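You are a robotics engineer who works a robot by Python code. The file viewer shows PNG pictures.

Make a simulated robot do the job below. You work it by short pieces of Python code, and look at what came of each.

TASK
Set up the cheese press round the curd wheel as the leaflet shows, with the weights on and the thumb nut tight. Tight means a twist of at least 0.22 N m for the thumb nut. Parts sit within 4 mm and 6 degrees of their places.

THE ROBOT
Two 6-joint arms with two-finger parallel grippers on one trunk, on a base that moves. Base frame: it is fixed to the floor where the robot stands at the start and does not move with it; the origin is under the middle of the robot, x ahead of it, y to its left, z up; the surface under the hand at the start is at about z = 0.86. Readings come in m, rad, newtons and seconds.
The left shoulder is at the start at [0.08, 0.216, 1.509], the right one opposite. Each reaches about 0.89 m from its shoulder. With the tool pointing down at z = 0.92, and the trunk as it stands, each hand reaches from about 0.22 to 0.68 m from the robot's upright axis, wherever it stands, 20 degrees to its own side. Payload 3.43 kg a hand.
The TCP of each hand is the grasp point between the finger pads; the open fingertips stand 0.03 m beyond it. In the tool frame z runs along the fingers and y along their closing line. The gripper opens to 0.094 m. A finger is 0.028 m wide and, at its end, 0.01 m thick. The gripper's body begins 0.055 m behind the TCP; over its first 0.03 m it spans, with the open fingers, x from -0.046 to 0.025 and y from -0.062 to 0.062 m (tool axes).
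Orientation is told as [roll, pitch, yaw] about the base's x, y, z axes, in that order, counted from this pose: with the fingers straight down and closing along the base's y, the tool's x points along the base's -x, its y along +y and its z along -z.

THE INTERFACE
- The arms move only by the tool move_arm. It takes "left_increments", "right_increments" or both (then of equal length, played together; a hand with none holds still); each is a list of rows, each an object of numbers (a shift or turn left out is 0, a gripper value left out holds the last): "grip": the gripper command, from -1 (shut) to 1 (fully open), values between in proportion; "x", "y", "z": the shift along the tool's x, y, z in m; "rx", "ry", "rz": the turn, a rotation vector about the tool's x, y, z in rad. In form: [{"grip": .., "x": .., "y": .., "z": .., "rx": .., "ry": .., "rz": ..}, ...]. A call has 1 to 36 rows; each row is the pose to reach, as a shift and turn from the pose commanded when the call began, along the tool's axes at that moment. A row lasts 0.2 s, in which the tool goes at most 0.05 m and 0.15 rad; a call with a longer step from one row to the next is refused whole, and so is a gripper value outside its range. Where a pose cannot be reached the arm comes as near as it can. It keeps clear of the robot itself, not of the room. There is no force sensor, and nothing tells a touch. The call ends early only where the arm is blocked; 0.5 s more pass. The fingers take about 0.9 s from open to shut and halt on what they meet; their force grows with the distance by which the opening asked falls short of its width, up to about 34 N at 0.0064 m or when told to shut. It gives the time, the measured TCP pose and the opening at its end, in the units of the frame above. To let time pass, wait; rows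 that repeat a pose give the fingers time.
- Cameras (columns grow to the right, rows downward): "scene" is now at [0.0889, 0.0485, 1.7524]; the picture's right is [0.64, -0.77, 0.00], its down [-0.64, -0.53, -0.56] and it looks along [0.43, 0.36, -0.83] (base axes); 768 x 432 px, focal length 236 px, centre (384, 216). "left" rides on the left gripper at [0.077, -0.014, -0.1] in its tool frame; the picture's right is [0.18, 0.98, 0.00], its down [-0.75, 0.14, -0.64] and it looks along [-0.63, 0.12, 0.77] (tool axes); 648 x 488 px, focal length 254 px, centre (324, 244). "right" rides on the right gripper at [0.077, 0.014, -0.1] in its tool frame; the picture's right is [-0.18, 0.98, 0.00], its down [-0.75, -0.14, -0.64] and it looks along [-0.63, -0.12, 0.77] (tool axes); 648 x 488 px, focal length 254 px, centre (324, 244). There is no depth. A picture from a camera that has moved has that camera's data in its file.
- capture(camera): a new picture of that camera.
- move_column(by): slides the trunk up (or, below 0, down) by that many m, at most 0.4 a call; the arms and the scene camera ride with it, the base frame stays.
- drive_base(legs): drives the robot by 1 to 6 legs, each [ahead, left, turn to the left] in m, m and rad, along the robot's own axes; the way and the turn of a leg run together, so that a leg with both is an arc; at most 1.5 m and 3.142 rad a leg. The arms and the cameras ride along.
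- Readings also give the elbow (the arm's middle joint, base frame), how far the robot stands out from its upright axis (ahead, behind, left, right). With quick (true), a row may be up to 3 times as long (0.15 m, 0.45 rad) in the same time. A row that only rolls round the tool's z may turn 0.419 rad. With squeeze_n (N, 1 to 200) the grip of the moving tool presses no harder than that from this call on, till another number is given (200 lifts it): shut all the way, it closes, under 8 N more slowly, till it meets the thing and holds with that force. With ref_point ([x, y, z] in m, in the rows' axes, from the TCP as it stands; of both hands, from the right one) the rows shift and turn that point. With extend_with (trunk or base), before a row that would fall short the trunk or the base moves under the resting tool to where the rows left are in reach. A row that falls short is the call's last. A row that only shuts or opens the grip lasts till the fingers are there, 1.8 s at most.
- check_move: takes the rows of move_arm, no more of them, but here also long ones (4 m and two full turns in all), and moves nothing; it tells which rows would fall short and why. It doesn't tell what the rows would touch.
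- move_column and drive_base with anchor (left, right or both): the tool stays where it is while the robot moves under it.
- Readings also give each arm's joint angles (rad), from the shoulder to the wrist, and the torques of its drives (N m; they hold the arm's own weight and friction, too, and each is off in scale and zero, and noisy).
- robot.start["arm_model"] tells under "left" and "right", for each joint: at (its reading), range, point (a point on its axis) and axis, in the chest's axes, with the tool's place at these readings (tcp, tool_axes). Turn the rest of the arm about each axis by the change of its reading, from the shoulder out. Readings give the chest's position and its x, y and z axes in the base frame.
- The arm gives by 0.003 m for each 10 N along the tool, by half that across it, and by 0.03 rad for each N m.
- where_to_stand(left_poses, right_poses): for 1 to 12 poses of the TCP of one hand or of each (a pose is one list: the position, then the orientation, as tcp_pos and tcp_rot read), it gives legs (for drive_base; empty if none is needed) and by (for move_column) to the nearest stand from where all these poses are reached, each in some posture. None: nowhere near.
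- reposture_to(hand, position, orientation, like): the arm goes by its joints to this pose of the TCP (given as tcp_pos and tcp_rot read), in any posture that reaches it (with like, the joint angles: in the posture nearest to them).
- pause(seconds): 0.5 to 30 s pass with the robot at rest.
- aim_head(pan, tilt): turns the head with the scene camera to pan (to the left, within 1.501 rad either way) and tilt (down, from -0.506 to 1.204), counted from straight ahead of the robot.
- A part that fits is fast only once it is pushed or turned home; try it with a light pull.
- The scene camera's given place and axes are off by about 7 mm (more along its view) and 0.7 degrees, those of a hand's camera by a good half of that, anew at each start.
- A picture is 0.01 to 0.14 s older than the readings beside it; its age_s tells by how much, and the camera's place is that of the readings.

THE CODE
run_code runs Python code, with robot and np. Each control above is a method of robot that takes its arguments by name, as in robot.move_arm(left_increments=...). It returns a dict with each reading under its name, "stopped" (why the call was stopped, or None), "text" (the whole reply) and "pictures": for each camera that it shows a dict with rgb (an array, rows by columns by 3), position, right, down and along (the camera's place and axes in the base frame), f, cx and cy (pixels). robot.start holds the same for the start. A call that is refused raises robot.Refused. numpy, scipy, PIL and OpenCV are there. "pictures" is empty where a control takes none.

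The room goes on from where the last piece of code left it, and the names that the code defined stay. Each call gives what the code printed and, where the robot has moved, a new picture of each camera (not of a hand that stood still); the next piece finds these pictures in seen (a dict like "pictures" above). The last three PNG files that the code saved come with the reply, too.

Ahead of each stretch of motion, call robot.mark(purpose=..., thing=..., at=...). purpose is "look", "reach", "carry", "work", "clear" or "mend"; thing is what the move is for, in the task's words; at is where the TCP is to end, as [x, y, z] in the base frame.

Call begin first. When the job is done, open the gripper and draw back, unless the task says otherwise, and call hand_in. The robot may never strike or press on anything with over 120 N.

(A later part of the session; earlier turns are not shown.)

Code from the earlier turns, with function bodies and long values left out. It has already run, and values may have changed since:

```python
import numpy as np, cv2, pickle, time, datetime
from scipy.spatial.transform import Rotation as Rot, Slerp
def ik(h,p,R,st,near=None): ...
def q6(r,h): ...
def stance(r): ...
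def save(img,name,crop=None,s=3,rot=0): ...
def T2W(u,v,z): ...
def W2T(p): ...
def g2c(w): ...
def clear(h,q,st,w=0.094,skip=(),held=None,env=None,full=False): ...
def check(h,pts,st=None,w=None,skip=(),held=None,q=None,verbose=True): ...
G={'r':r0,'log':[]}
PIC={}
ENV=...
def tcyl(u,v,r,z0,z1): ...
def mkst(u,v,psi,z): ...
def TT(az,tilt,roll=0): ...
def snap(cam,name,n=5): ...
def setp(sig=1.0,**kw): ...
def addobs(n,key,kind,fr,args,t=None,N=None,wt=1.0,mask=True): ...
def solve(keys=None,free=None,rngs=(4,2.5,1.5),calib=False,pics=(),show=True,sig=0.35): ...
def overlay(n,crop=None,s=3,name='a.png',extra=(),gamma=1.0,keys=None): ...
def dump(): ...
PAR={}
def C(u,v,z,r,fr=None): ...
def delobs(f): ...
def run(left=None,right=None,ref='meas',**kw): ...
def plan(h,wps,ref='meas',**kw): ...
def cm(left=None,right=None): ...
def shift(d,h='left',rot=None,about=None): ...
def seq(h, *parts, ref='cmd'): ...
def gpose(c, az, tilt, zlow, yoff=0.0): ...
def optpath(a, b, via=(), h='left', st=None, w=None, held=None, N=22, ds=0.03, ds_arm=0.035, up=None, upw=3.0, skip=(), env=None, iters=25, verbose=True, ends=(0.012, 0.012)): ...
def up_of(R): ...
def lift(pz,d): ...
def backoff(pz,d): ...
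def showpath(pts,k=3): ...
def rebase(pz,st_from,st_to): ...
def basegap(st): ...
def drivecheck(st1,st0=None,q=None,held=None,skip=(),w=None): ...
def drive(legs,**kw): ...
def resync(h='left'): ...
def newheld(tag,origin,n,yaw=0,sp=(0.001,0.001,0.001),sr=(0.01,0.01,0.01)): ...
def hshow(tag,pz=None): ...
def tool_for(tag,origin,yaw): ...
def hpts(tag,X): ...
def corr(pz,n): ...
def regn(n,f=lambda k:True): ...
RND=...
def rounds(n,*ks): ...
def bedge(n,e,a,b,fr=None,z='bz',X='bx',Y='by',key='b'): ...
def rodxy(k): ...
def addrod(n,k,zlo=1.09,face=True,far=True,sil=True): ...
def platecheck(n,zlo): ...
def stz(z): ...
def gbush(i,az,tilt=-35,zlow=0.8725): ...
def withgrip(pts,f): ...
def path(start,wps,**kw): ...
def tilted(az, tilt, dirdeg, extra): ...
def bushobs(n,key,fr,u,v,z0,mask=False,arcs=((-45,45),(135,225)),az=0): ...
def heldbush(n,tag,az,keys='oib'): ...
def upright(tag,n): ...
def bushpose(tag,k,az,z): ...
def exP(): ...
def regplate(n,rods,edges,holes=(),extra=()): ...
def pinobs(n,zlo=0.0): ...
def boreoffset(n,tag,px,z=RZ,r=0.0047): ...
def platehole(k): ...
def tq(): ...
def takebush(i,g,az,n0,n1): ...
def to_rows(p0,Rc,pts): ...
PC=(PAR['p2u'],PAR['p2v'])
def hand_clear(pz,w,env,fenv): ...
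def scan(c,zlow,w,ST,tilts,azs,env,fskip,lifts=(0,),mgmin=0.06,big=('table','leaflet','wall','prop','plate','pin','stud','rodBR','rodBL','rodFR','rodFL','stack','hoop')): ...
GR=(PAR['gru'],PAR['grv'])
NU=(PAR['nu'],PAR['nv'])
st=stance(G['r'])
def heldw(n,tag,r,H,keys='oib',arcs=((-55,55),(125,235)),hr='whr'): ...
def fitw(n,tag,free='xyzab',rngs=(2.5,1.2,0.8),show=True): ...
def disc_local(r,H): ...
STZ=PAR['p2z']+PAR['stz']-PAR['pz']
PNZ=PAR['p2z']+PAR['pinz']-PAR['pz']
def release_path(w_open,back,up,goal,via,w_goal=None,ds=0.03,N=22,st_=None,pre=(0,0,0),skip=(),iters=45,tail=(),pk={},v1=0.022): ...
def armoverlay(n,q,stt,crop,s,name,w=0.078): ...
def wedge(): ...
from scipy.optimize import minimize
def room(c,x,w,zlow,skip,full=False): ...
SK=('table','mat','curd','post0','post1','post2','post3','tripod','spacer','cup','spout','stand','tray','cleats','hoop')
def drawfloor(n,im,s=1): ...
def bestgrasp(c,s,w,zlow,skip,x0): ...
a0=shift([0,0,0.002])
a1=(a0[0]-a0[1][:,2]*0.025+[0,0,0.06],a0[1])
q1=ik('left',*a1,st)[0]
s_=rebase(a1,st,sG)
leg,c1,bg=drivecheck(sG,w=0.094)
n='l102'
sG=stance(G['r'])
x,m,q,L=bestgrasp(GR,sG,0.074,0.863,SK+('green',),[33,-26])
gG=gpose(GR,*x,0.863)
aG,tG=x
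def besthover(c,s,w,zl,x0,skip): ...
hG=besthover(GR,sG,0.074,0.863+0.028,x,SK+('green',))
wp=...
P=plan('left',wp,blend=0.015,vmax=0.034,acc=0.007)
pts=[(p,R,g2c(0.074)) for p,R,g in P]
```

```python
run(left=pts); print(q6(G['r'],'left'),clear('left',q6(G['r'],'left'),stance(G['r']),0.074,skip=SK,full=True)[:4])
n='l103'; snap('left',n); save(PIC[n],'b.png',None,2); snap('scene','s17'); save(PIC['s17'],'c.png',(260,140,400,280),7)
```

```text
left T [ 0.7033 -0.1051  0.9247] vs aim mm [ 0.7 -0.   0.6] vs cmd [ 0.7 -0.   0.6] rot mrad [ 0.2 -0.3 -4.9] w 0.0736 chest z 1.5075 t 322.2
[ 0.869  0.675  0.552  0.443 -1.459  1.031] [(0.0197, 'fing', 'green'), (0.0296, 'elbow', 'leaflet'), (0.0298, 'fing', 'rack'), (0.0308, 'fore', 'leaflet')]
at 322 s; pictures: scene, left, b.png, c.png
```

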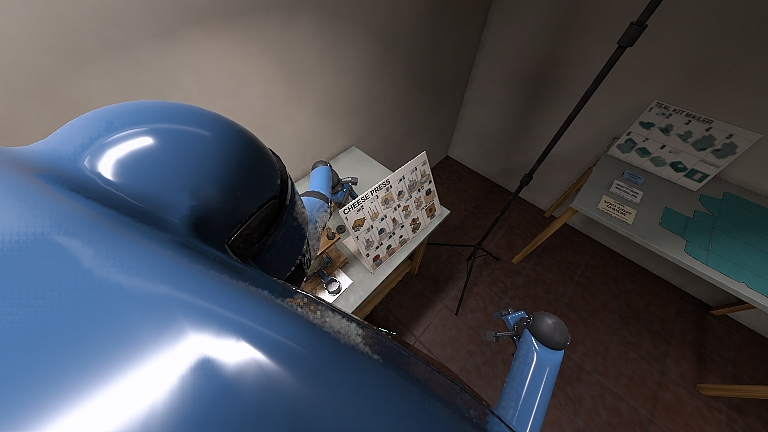

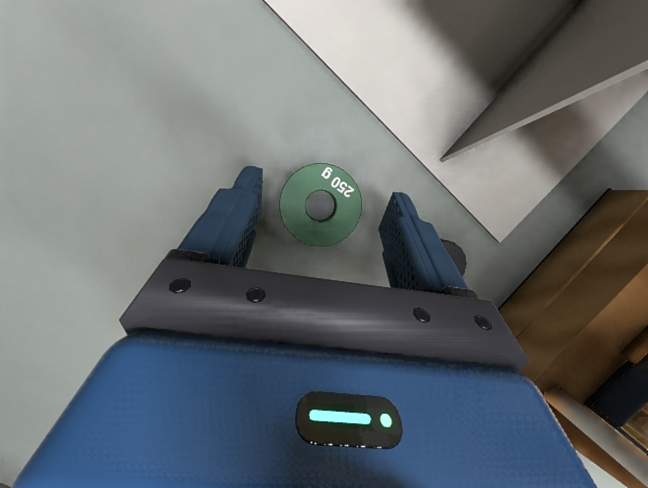

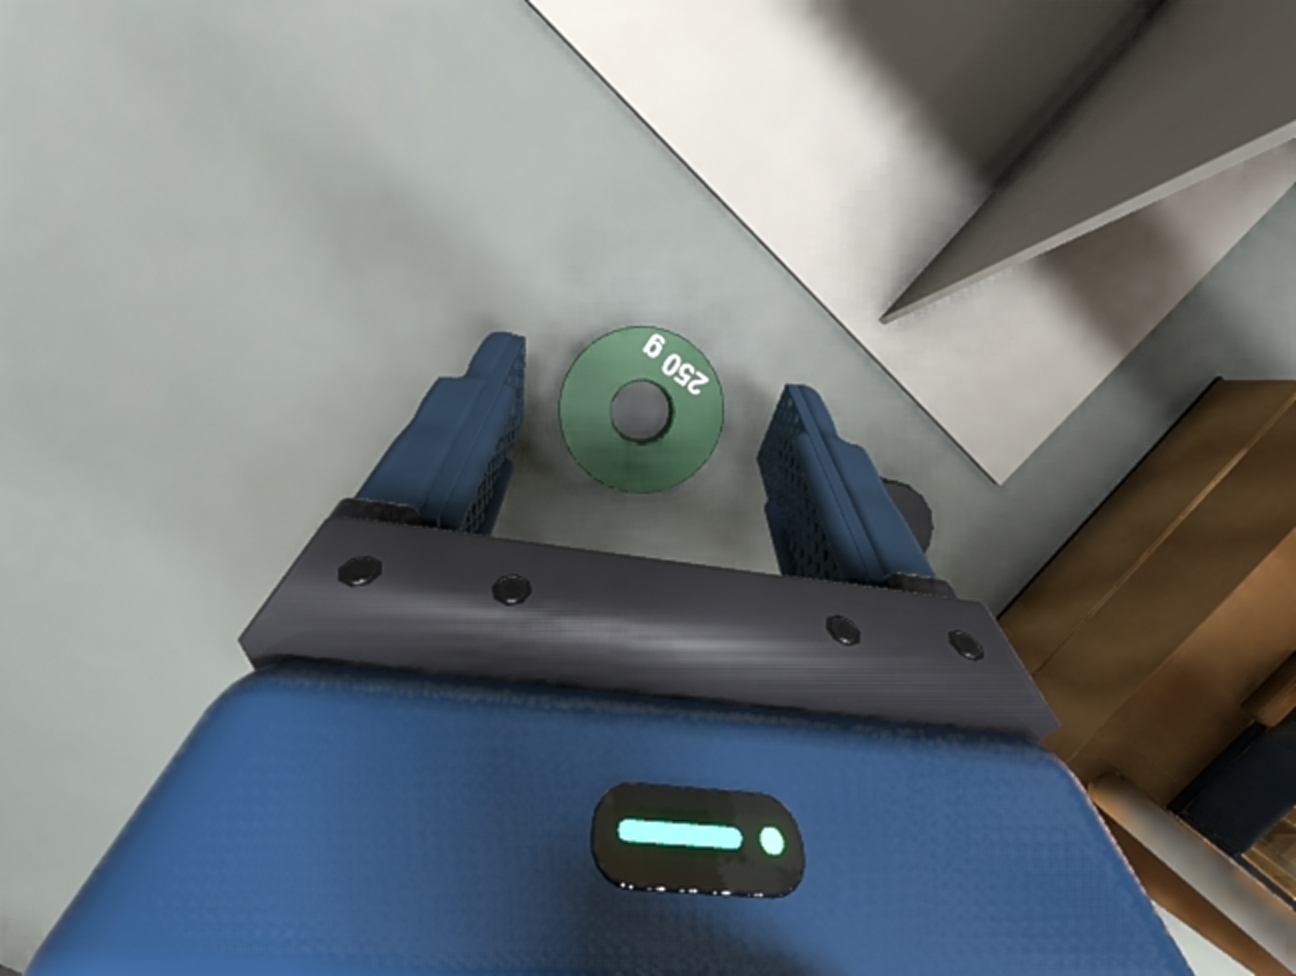

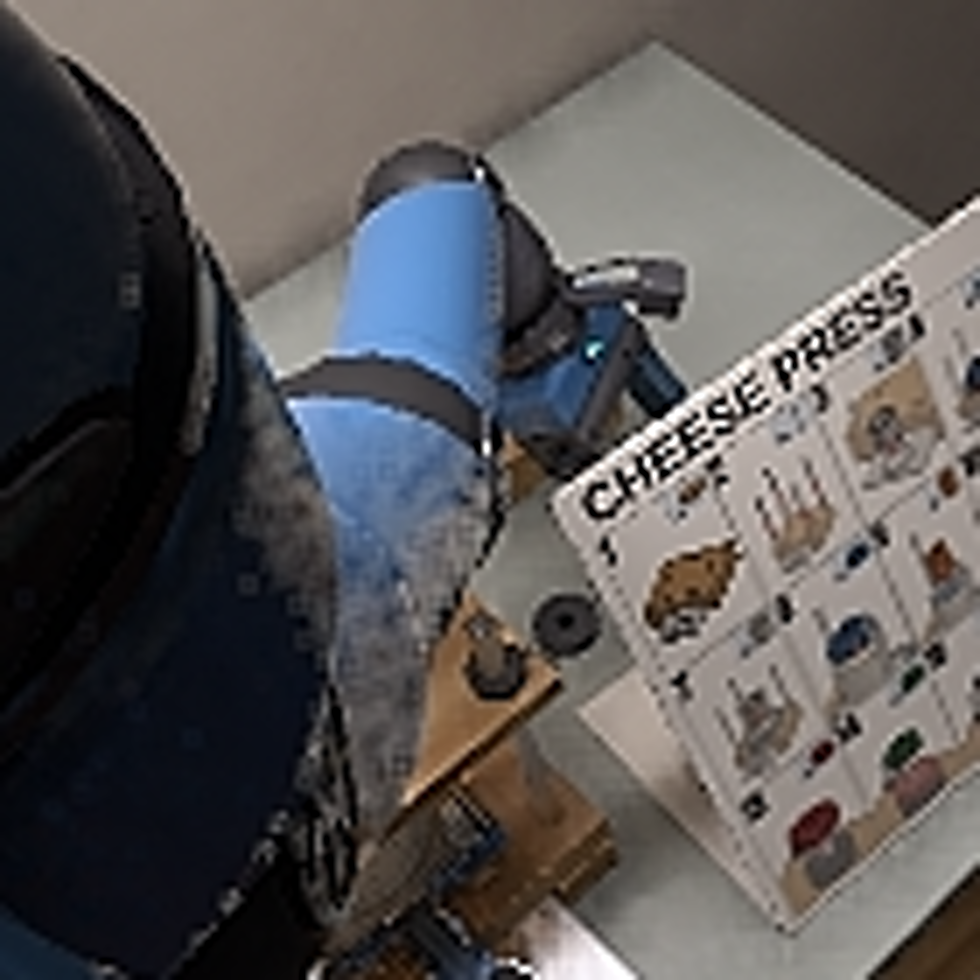

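```python
rounds(n,'gr'); addobs(n,'grh','circ',None,('gru','grv','grz','whr'),N=24,wt=0.3)
bedge(n,'R',-0.07,0.03)
for i in range(6): setp(**{n+'_%d'%i:(0.,0.001 if i<3 else 0.002)})
regn(n); overlay(n,(260,140,390,270),6,'b.png',gamma=0.8)
t=corr(gG,n); print(W2T(gG[0]),W2T(t[0]-G['cmd']['left'][0]),W2T(t[0]-gG[0]))
pts=seq('left',('m',[t+(None,0.008)],{}),('g',-1.0)); mg,cl,dq,q=check('left',pts[:-1],skip=('table','green')); cm(pts)
assert np.linalg.norm(t[0]-gG[0])<0.003 and mg>0.045 and cl>0.014
r=run(left=pts); tq()
n0=n; n='l104'; snap('left',n)
for j in range(6): setp(**{n+'_%d'%j:(PAR[n0+'_%d'%j]*0.5,0.0005 if j<3 else 0.001)})
HG=PAR['grz']-PAR['tz']
newheld('Gn',GR+(PAR['tz'],),n,np.radians(aG),sp=(0.001,0.001,0.001),sr=(0.004,0.004,0))
heldw(n,'Gn','grr',HG); fitw(n,'Gn'); overlay(n,(240,140,410,300),5,'a.png',gamma=0.7); print(q6(G['r'],'left'))
```

```text
registered l103 89 edges, med 0.22 [0.9, -1.7, 0.9, 0.5, 0.9, -0.3] bad []
[ 0.7007 -0.1068  0.8961] [-0.0028  0.0003 -0.0295] [-0.0009  0.0019 -0.0016]
left rows 7 joint margin (0.087, 6, array([ 0.8638,  0.6314,  0.5388,  0.4446, -1.3281,  1.1447])) max dq (0.02, 6) 
  clear [(0.0151, 'fore', 'leaflet', 6), (0.0171, 'body', 'rack', 6), (0.0172, 'elbow', 'leaflet', 6), (0.0176, 'fing', 'rack', 6), (0.0204, 'elbow', 'rodFR', 6)]
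every row is in reach
left T [ 0.7008 -0.1064  0.8952] vs aim mm [ 1.  -1.5  0.7] vs cmd [ 1.  -1.5  0.7] rot mrad [-0.4 -1.   1.3] w 0.0574 chest z 1.5075 t 325.2
torques [-0.26, 15.83, 0.32, 5.56, 0.33, -0.17, -0.09] before [-0.36, 16.45, 0.05, 5.9, 0.26, -0.34, 0.08]
edges 89 median |res| px 0.25 bad: []
Gna=-0.0027(3.8)  Gnb=0.0003(3.7)  Gnx=-0.0087(0.1)  Gny=0.0003(0.1)  Gnz=0.0332(0.2)
Gn origin [ 0.6955 -0.1111  0.862 ] axis lean (u,v) mrad [-1.4  2.3] yaw 0.6579
[ 0.862  0.646  0.51   0.447 -1.312  1.141]
at 325 s; pictures: scene, left, b.png, a.png
```

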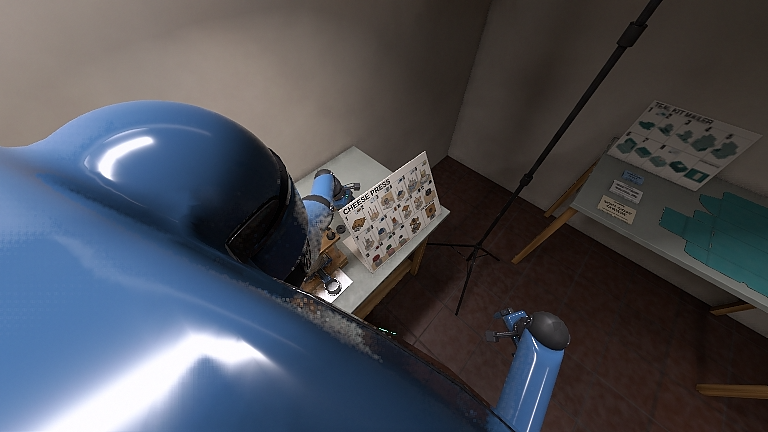

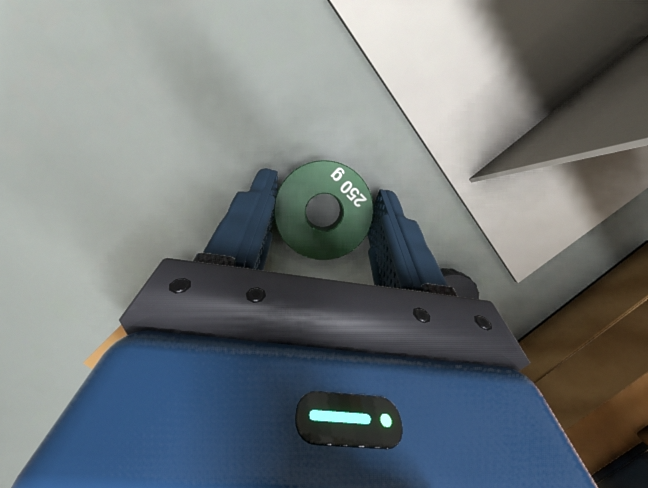

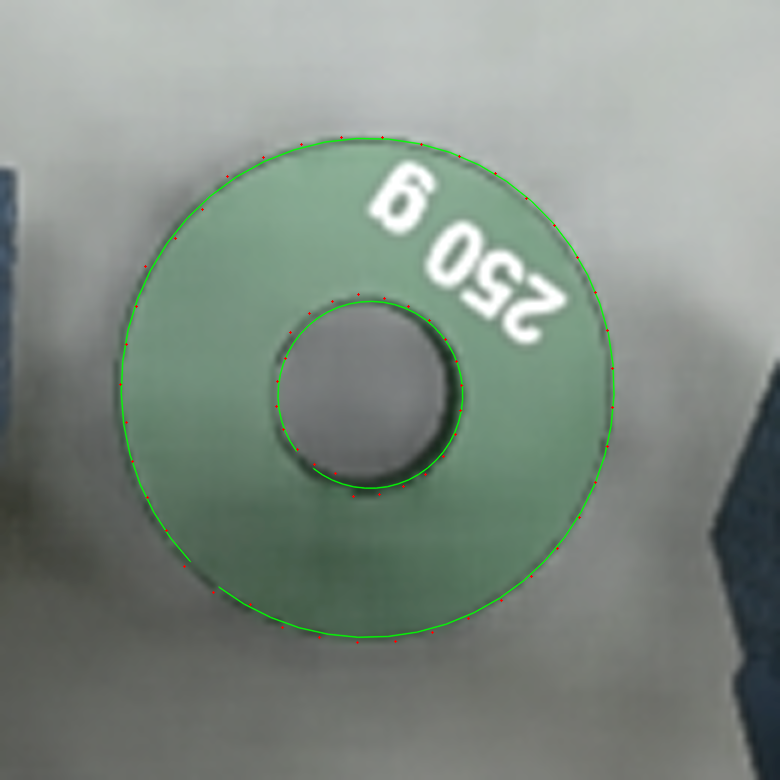

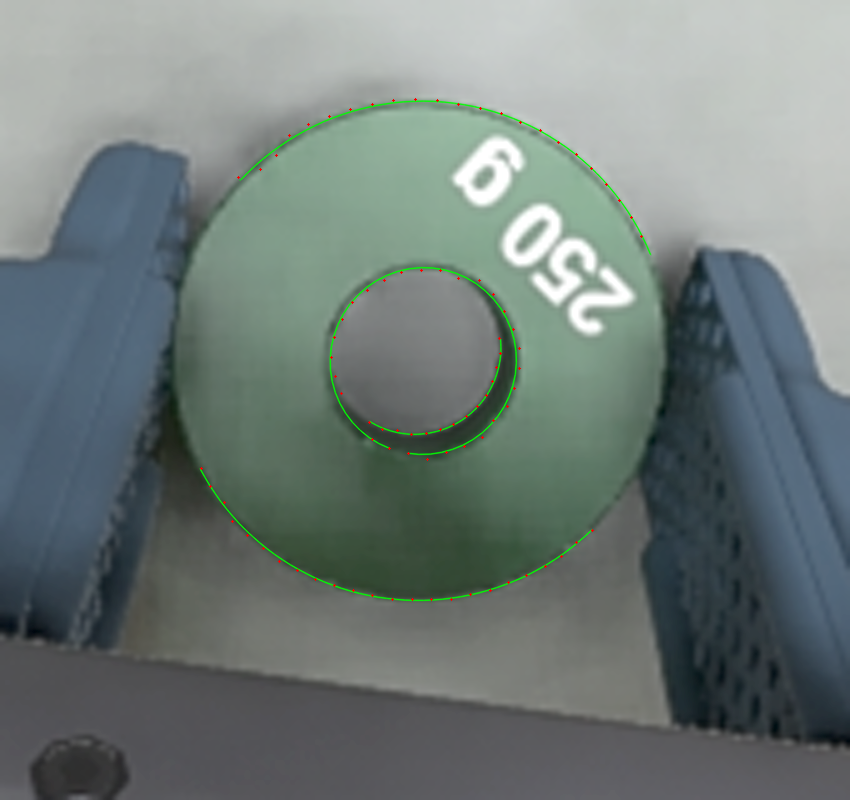

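```python
setp(grr2=(0.029,0.0006),HG_=(HG,0.0)); delobs(lambda k:k[0]==n and k[1][:2]=='w_')
newheld('Gn',GR+(PAR['tz'],),n,np.radians(aG),sp=(0.0005,0.001,0.0003),sr=(0.003,0.003,0))
heldw(n,'Gn','grr2',HG); solve(lambda k:k[0]==n and k[1][:2]=='w_',free=['Gn'+k for k in 'xyzab']+['grr2'],rngs=(1.5,1)); hshow('Gn',n)
ENV.pop('green',None); held=hpts('Gn',disc_local(0.0295,HG)); ZG=1.119
res=[]
for u in np.arange(0.09,-0.17,-0.02):
    for v in np.arange(0.40,0.72,0.02):
        s=mkst(u,v,np.radians(-85.4),1.508); bst=(-1,0)
        for az in range(70,150,5):
            q,m=ik('left',*tool_for('Gn',PC+(STZ+0.02,),np.radians(az)),s); q2,m2=ik('left',*tool_for('Gn',PC+(ZG,),np.radians(az)),s)
            if q is not None and q2 is not None and q[5]>0: bst=max(bst,(min(m,m2),az))
        if bst[0]>0.09: res.append((round(np.hypot(u-0.125,v-0.319),3),round(u,2),round(v,2),round(bst[0],2),bst[1])); break
print(sorted(res))
```

```text
edges 89 median |res| px 0.23 bad: []
Gna=-0.0008(2.9)  Gnb=0.0000(2.9)  Gnx=-0.0097(0.2)  Gny=0.0005(0.1)  Gnz=0.0348(0.3)  grr2=0.0294(0.1)
Gn origin [ 0.6956 -0.1108  0.8601] axis lean (u,v) mrad [-0.5  0.7] yaw 0.6579
[(np.float64(0.247), np.float64(-0.09), np.float64(0.44), np.float64(0.09), 140), (np.float64(0.249), np.float64(-0.11), np.float64(0.4), np.float64(0.1), 145), (np.float64(0.253), np.float64(-0.07), np.float64(0.48), np.float64(0.09), 135), (np.float64(0.267), np.float64(-0.05), np.float64(0.52), np.float64(0.09), 130), (np.float64(0.268), np.float64(-0.13), np.float64(0.4), np.float64(0.13), 145), (np.float64(0.287), np.float64(-0.15), np.float64(0.4), np.float64(0.16), 140), (np.float64(0.287), np.float64(-0.03), np.float64(0.56), np.float64(0.1), 125), (np.float64(0.294), np.float64(-0.01), np.float64(0.58), np.float64(0.1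), 125), (np.float64(0.304), np.float64(0.01), np.float64(0.6), np.float64(0.1), 120), (np.float64(0.316), np.float64(0.03), np.float64(0.62), np.float64(0.09), 115), (np.float64(0.33), np.float64(0.05), np.float64(0.64), np.float64(0.1), 115), (np.float64(0.345), np.float64(0.07), np.float64(0.66), np.float64(0.1), 110), (np.float64(0.363), np.float64(0.09), np.float64(0.68), np.float64(0.1), 105)]
at 325 s; pictures: none, as the robot has not moved
```

```python
sP=mkst(0.0,0.61,np.radians(-85.4),1.508); azW=114
b=tool_for('Gn',PC+(ZG,),np.radians(azW)); bH=tool_for('Gn',PC+(STZ+0.022,),np.radians(azW)); print(ik('left',*bH,sP),ik('left',*b,sP))
tv=rebase(bH,sP,sG); print(W2T(tv[0]))
a1=(hG[0]+(G['cmd']['left'][0]-gG[0]),hG[1]); a1=(a1[0]-[0,0,0.008],Rot.from_rotvec(0.5*Rot.from_matrix(hG[1]@gG[1].T).as_rotvec()).as_matrix()@gG[1])
wp=optpath(a1,tv,via=[(T2W(0.72,-0.11,1.05),TT(65,-24))],held=held,w=0.058,up=up_of(b[1]),upw=1,ds=0.03,iters=45)
pts=plan('left',[a1+(None,0.01)]+wp,blend=0.012,vmax=0.036,acc=0.008)
mg,cl,dq,q=check('left',pts,held=held,w=0.058,skip=('table',)); cm(pts); showpath(pts,2)
print([round(np.degrees(np.arccos((R@up_of(b[1]))[2])),1) for p,R,g in pts])
drivecheck(sP,q=q,held=held,w=0.058)
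```

```text
(array([ 0.8213,  0.5019,  1.8099,  0.2111, -1.9012,  2.7752]), np.float64(0.10593534251632208)) (array([ 0.8213,  0.4214,  1.7422,  0.203 , -1.7562,  2.7438]), np.float64(0.2509545673109539))
[ 0.7489 -0.112   1.2106]
optpath it 4 cost 1.67 len 0.30
left rows 17 joint margin (0.102, 16, array([ 0.8238,  0.5001,  1.8151,  0.2124, -1.9048,  2.7741])) max dq (0.2, 5) 
  clear [(0.0176, 'fore', 'leaflet', 0), (0.0192, 'elbow', 'leaflet', 0), (0.0224, 'elbow', 'rodFR', 0), (0.0237, 'fore', 'rodBR', 0), (0.0247, 'body', 'rack', 0)]
every row is in reach
    [ 0.701 -0.104  0.903] lean  26 toward -144, cam side -144
    [ 0.705 -0.104  0.925] lean  27 toward -149, cam side -145
    [ 0.72  -0.107  0.971] lean  27 toward -149, cam side -139
    [ 0.735 -0.11   1.034] lean  26 toward -130, cam side -126
    [ 0.74  -0.11   1.079] lean  26 toward -113, cam side -111
    [ 0.742 -0.11   1.118] lean  26 toward  -95, cam side  -97
    [ 0.744 -0.111  1.161] lean  26 toward  -81, cam side  -82
    [ 0.747 -0.112  1.196] lean  26 toward  -70, cam side  -71
    [ 0.749 -0.112  1.211] lean  26 toward  -66, cam side  -66
    [ 0.749 -0.112  1.211] lean  26 toward  -66, cam side  -66
code269:8: RuntimeWarning: invalid value encountered in arccos
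  print([round(np.degrees(np.arccos((R@up_of(b[1]))[2])),1) for p,R,g in pts])
[np.float64(0.6), np.float64(1.1), np.float64(2.0), np.float64(4.0), np.float64(4.0), np.float64(2.6), np.float64(1.7), np.float64(1.2), np.float64(0.6), np.float64(0.3), np.float64(0.8), np.float64(0.8), np.float64(0.5), np.float64(0.2), np.float64(0.1), np.float64(0.0), np.float64(nan)]
leg [-0.301 -0.101 -0.001] left (0.0214, 'held', 'stud', np.float64(0.92)) right (0.3556, 'fing', 'table') base 0.033
at 325 s; pictures: scene
```

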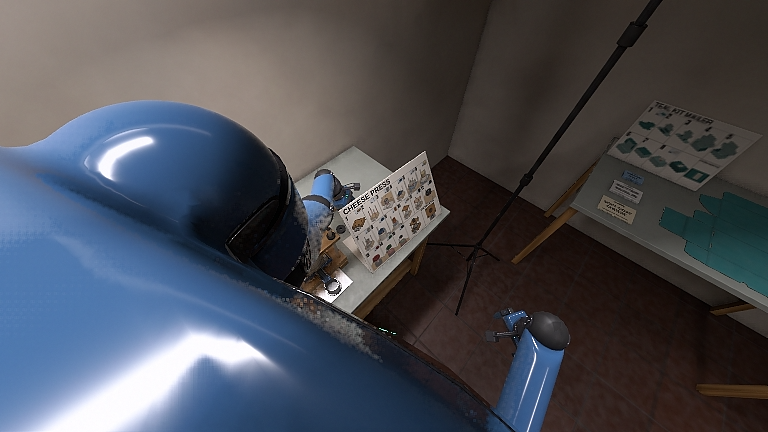

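```python
robot.mark(purpose='carry',thing='green 250 g weight',at=[float(x) for x in b[0]])
run(left=pts)
n='l105'; snap('left',n); heldw(n,'Gn','grr2',HG,keys='o'); old=[PAR['Gn'+k] for k in 'xyz']; fitw(n,'Gn','xyz',rngs=(2,1))
assert np.abs(np.array([PAR['Gn'+k] for k in 'xyz'])-old).max()<0.0015 and G['r']['left_gripper_width']>0.056
leg,c1,bg=drivecheck(sP,held=held,w=0.058); assert c1>0.017 and bg>0.02
drive([leg]); resync()
n='l106'; snap('left',n); save(PIC[n],'a.png',None,2); save(PIC[n],'b.png',(280,165,370,255),8)
```

```text
left T [ 0.7498 -0.1129  1.2106] vs aim mm [ 0.9 -0.9  0. ] vs cmd [ 0.9 -0.9  0. ] rot mrad [-0.  -0.4 -4.6] w 0.0574 chest z 1.5074 t 329.0
edges 47 median |res| px 0.12 bad: []
Gnx=-0.0097(0.1)  Gny=0.0003(0.1)  Gnz=0.0349(0.2)
Gn origin [ 0.7521 -0.1187  1.1749] axis lean (u,v) mrad [-0.8 -1. ] yaw 1.9861
leg [-0.302 -0.102 -0.001] left (0.0213, 'held', 'stud', np.float64(0.92)) right (0.3548, 'fing', 'table') base 0.033
stance [  0.0012   0.6124 -85.5015   1.5087] left T [0.6235 0.1801 1.211 ] vs cmd [ 0.6 -1.1 -0.9] [ 1.3 -4.3 -5.9] t 331.7
at 332 s; pictures: scene, right, left, a.png, b.png
```

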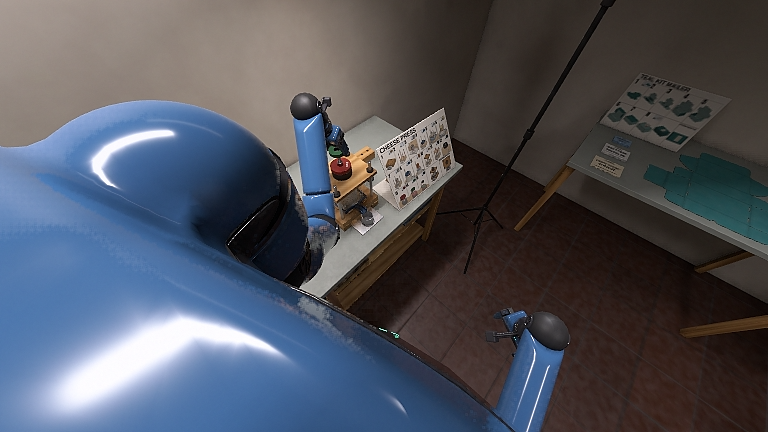

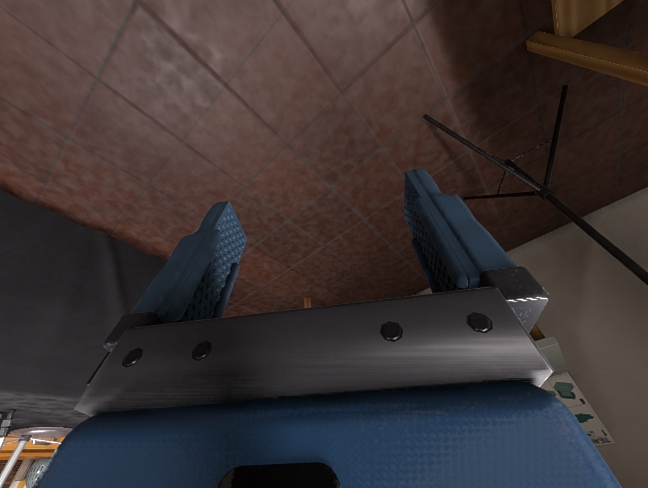

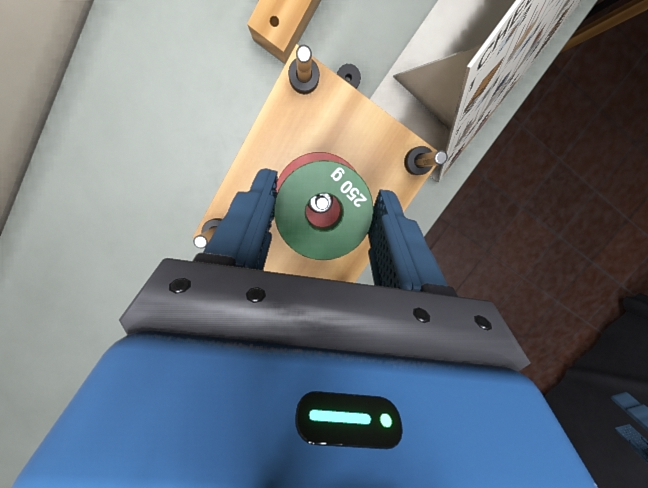

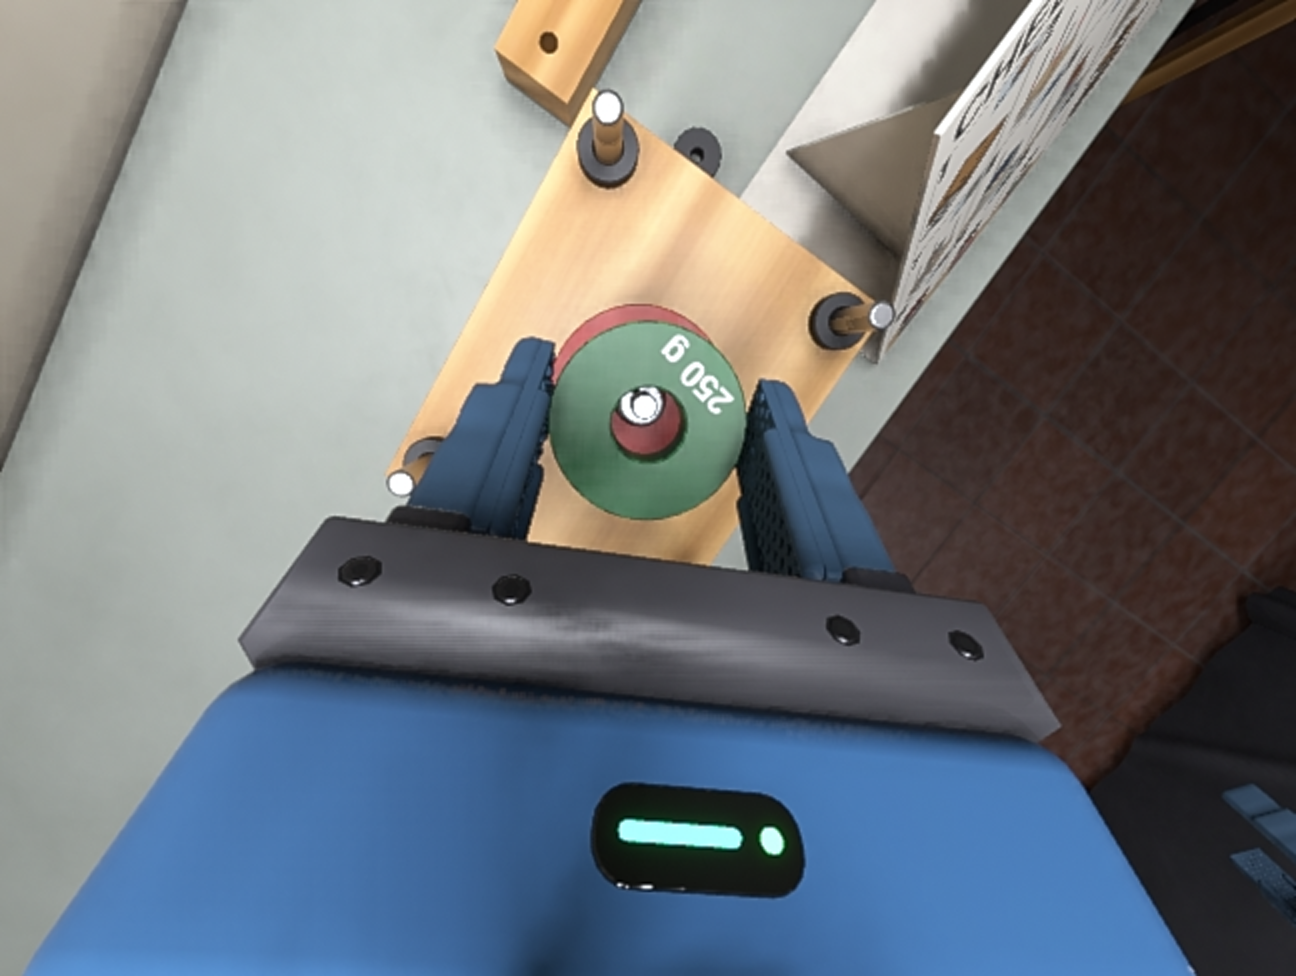

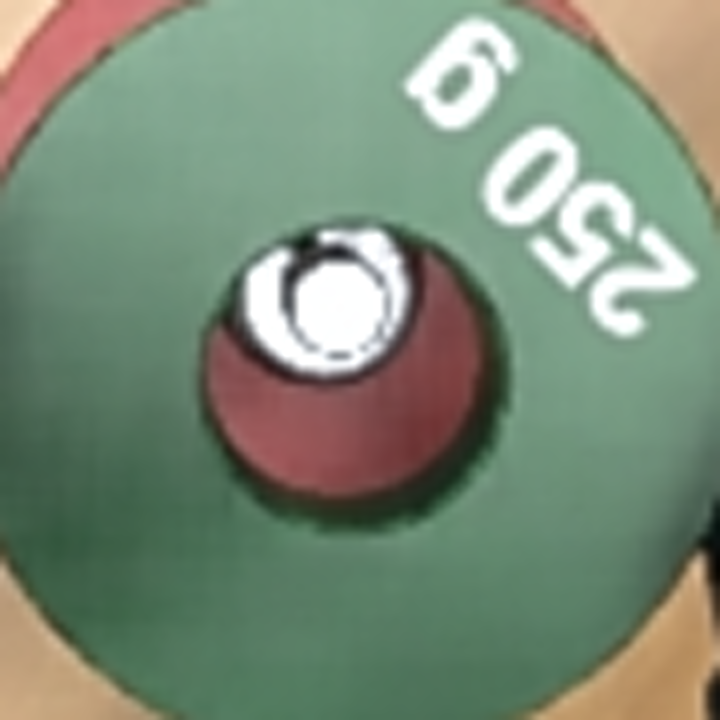

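```python
regplate(n,['BR','FR'],[('R',-0.05,0.05),('B',-0.07,0.06),('F',-0.06,-0.03)]); addobs(n,'nut','arc',None,RND['nut'],(120,240)); regn(n)
heldw(n,'Gn','grr2',HG,keys='o'); fitw(n,'Gn','xy',rngs=(1.5,0.8))
d,o=boreoffset(n,'Gn',(320.8,202.5),z=PNZ,r=0.0084); print(PC)
overlay(n,(280,165,370,255),8,'a.png',gamma=0.8,extra=[C(*PC,PNZ,0.0084),C(*PC,STZ,0.0047)]); overlay(n,(180,30,460,300),3,'b.png')
```

```text
registered l106 142 edges, med 0.18 [-0.2, -0.9, 0.8, 1.6, 2.7, -1.3] bad ['RBRa', 'RFRa']
edges 44 median |res| px 0.11 bad: []
Gnx=-0.0097(0.1)  Gny=0.0004(0.1)
Gn origin [0.6254 0.1735 1.1761] axis lean (u,v) mrad [-1.5 -3.4] yaw 1.9807
target at 0.6253 0.1716 r 0.0081; held origin [0.6254 0.1735 1.1761] to go mm [-0.0377 -1.9321] (click only [-0.3085 -1.432 ] )
(np.float64(0.6256020194884788), np.float64(0.1718786585862763))
at 332 s; pictures: a.png, b.png
```

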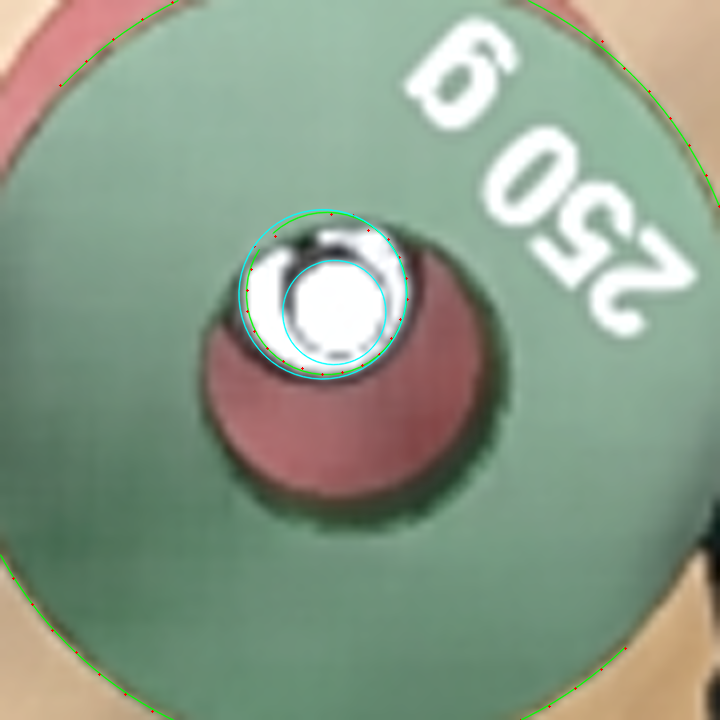

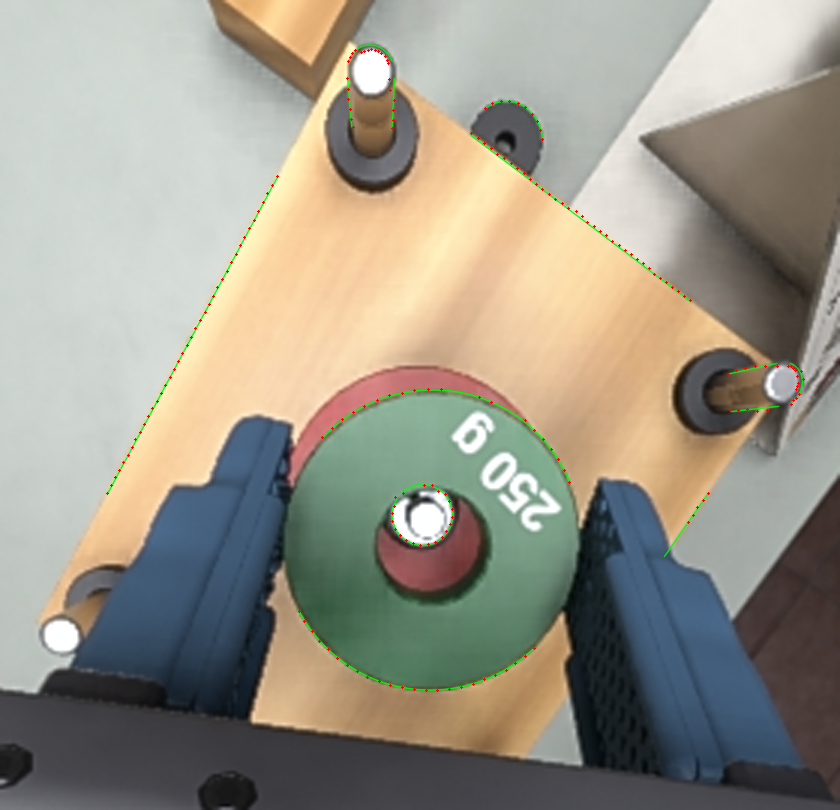

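```python
dd=np.array([0.0001,-0.0018]); z0=o[2]
pts=plan('left',[shift([dd[0],dd[1],-0.012])+(None,0.014),shift([dd[0],dd[1],1.140-z0])+(None,0.012),shift([dd[0],dd[1],1.128-z0])+(None,0.004)],blend=0.002)
check('left',pts); cm(pts)
run(left=pts); tq()
n='l107'; snap('left',n)
regplate(n,['BR','FR'],[('R',-0.05,0.05),('B',-0.07,0.06),('F',-0.06,-0.03)]); addobs(n,'nut','arc',None,RND['nut'],(120,240)); regn(n)
heldw(n,'Gn','grr2',HG,keys='o'); fitw(n,'Gn','xy',rngs=(1.5,0.8))
overlay(n,(280,165,370,255),8,'a.png',gamma=0.8,extra=[C(*PC,PNZ,0.0084),C(*PC,STZ,0.0047)]); overlay(n,(150,0,490,300),3,'b.png')
```

```text
left rows 6 joint margin (0.139, 0, array([ 0.82  ,  0.4807,  1.7987,  0.2083, -1.8679,  2.7649])) max dq (0.04, 0) 
  clear [(0.0105, 'fing', 'red', 5), (0.0182, 'fing', 'pin', 5), (0.0232, 'fing', 'stud', 2), (0.0275, 'fing', 'black', 5), (0.058, 'fing', 'plate', 5)]
every row is in reach
left T [0.624  0.1768 1.1612] vs aim mm [ 0.6 -1.9 -2. ] vs cmd [ 0.6 -1.9 -2. ] rot mrad [ 0.4 -0.6 -2.8] w 0.0574 chest z 1.5075 t 333.2
torques [-0.48, 15.81, 0.19, 7.16, 0.13, 0.44, 0.02] before [-0.58, 15.58, 0.72, 6.78, 0.23, 0.46, 0.01]
registered l107 167 edges, med 0.13 [0.0, -0.3, 0.8, 0.4, 3.7, -1.2] bad []
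edges 43 median |res| px 0.17 bad: []
Gnx=-0.0097(0.1)  Gny=0.0003(0.1)
Gn origin [0.6262 0.1707 1.1264] axis lean (u,v) mrad [ 1.2 -3.7] yaw 1.9812
at 333 s; pictures: scene, left, a.png, b.png
```

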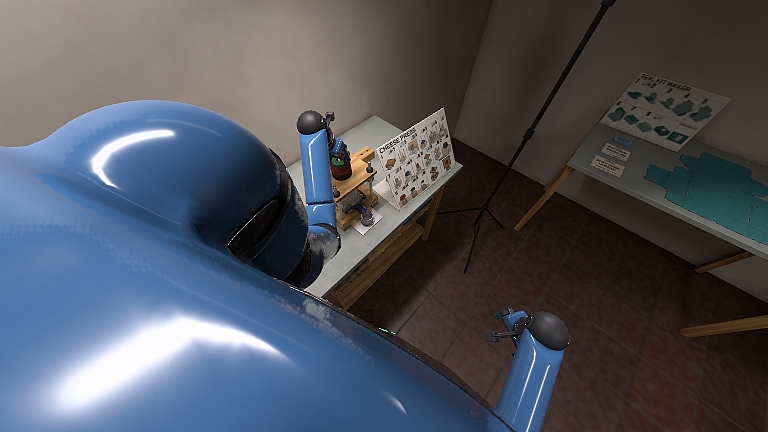

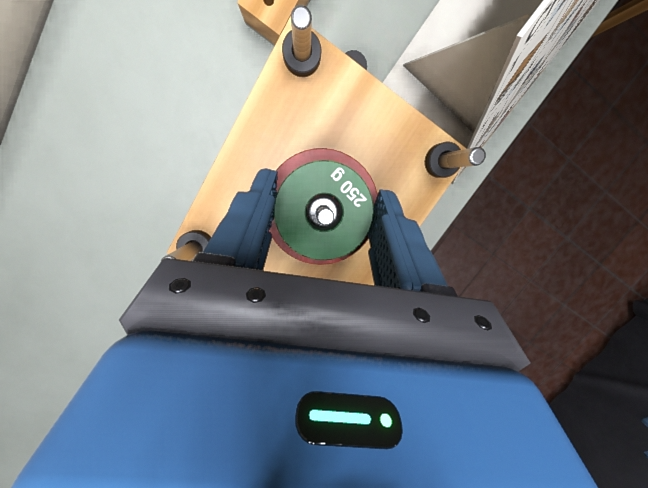

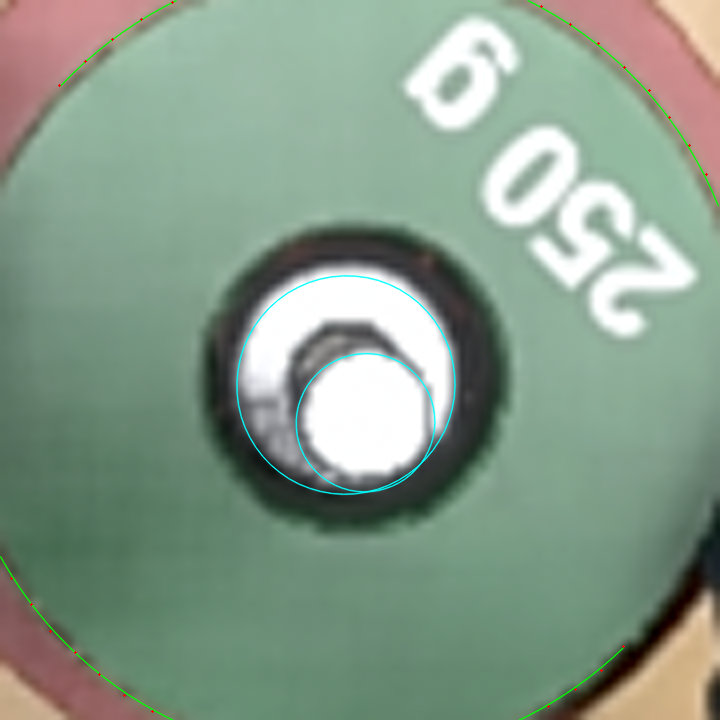

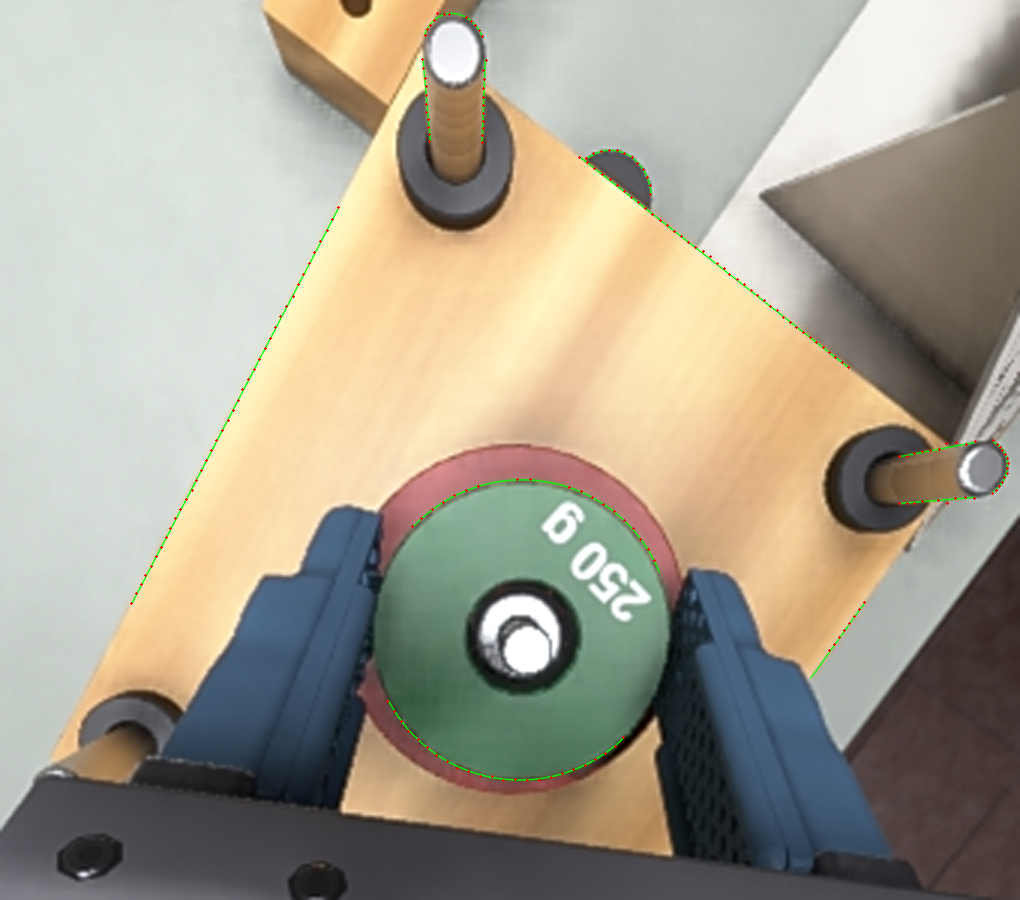

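```python
pts=plan('left',[shift([-0.0002,0.0003,1.1190-1.1264])+(None,0.003)],blend=0.002)
run(left=pts); tq()
n='l108'; snap('left',n)
regplate(n,['BR','FR'],[('R',-0.05,0.05),('B',-0.07,0.06),('F',-0.06,-0.03)]); regn(n)
heldw(n,'Gn','grr2',HG,keys='o'); fitw(n,'Gn','xy',rngs=(1.5,0.8))
overlay(n,(280,165,370,255),8,'a.png',gamma=0.8,extra=[C(*PC,PNZ,0.0084),C(*PC,STZ,0.0047)])
ENV['green']=tcyl(*PC,0.0295,1.118,1.134)
for u,v in ((0.13,0.334),(0.125,0.334),(0.12,0.334),(0.125,0.32),(0.125,0.348),(0.13,0.32),(0.135,0.334),(0.115,0.33)):
    s=mkst(u,v,np.radians(-85.4),1.508); x,m,q,L=bestgrasp(NU,s,0.054,0.863,SK+('nut',),[-20,-26]); print(u,v,x.round(1),m,q[2],L[:4],basegap(s))
save(PIC['l103'],'b.png',(420,215,500,295),10)
```

```text
left T [0.6237 0.1775 1.1548] vs aim mm [ 0.6 -1.5 -1. ] vs cmd [ 0.6 -1.5 -1. ] rot mrad [ 0.8 -1.4 -2.3] w 0.0574 chest z 1.5075 t 334.2
torques [-0.46, 15.1, 0.4, 6.83, 0.16, 0.48, 0.01] before [-0.48, 15.81, 0.19, 7.16, 0.13, 0.44, 0.02]
registered l108 150 edges, med 0.12 [-0.2, -0.8, 0.4, 1.5, 1.9, -0.7] bad []
edges 46 median |res| px 0.14 bad: []
Gnx=-0.0096(0.1)  Gny=0.0003(0.1)
Gn origin [0.6257 0.171  1.1196] axis lean (u,v) mrad [-1.9 -3. ] yaw 1.9818
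0.13 0.334 [-20.  -26.6] 0.079 0.52 [(0.0183, 'body', 'rack'), (0.0183, 'fing', 'foot'), (0.0185, 'fore', 'rodBR'), (0.0199, 'fore', 'leaflet')] 0.027
0.125 0.334 [-18.9 -25.9] 0.075 0.52 [(0.0187, 'fing', 'foot'), (0.0187, 'fore', 'rodBR'), (0.0193, 'body', 'rack'), (0.0197, 'fore', 'leaflet')] 0.032
0.12 0.334 [-18.2 -25.3] 0.069 0.5 [(0.019, 'fing', 'foot'), (0.019, 'fore', 'rodBR'), (0.0195, 'fore', 'leaflet'), (0.0199, 'elbow', 'rodFR')] 0.037
0.125 0.32 [-17.3 -27.4] 0.092 0.55 [(0.0176, 'body', 'rack'), (0.0177, 'fore', 'rodBR'), (0.0181, 'fore', 'leaflet'), (0.0186, 'elbow', 'rodFR')] 0.033
0.125 0.348 [-19.7 -24.2] 0.069 0.5 [(0.0181, 'fing', 'foot'), (0.0182, 'fore', 'rodBR'), (0.0197, 'elbow', 'rodFR'), (0.0213, 'fore', 'leaflet')] 0.031
0.13 0.32 [-18.5 -27.8] 0.105 0.57 [(0.0169, 'body', 'rack'), (0.0169, 'elbow', 'rodFR'), (0.0172, 'fore', 'leaflet'), (0.0177, 'fore', 'rodBR')] 0.028
0.135 0.334 [-21.7 -26.9] 0.09 0.54 [(0.0176, 'body', 'rack'), (0.0176, 'fing', 'foot'), (0.0188, 'fore', 'leaflet'), (0.0192, 'fore', 'rodBR')] 0.022
0.115 0.33 [-17.  -25.2] 0.067 0.5 [(0.019, 'fore', 'leaflet'), (0.019, 'fore', 'rodBR'), (0.0194, 'elbow', 'rodFR'), (0.0195, 'fing', 'foot')] 0.042
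at 334 s; pictures: scene, left, a.png, b.png
```

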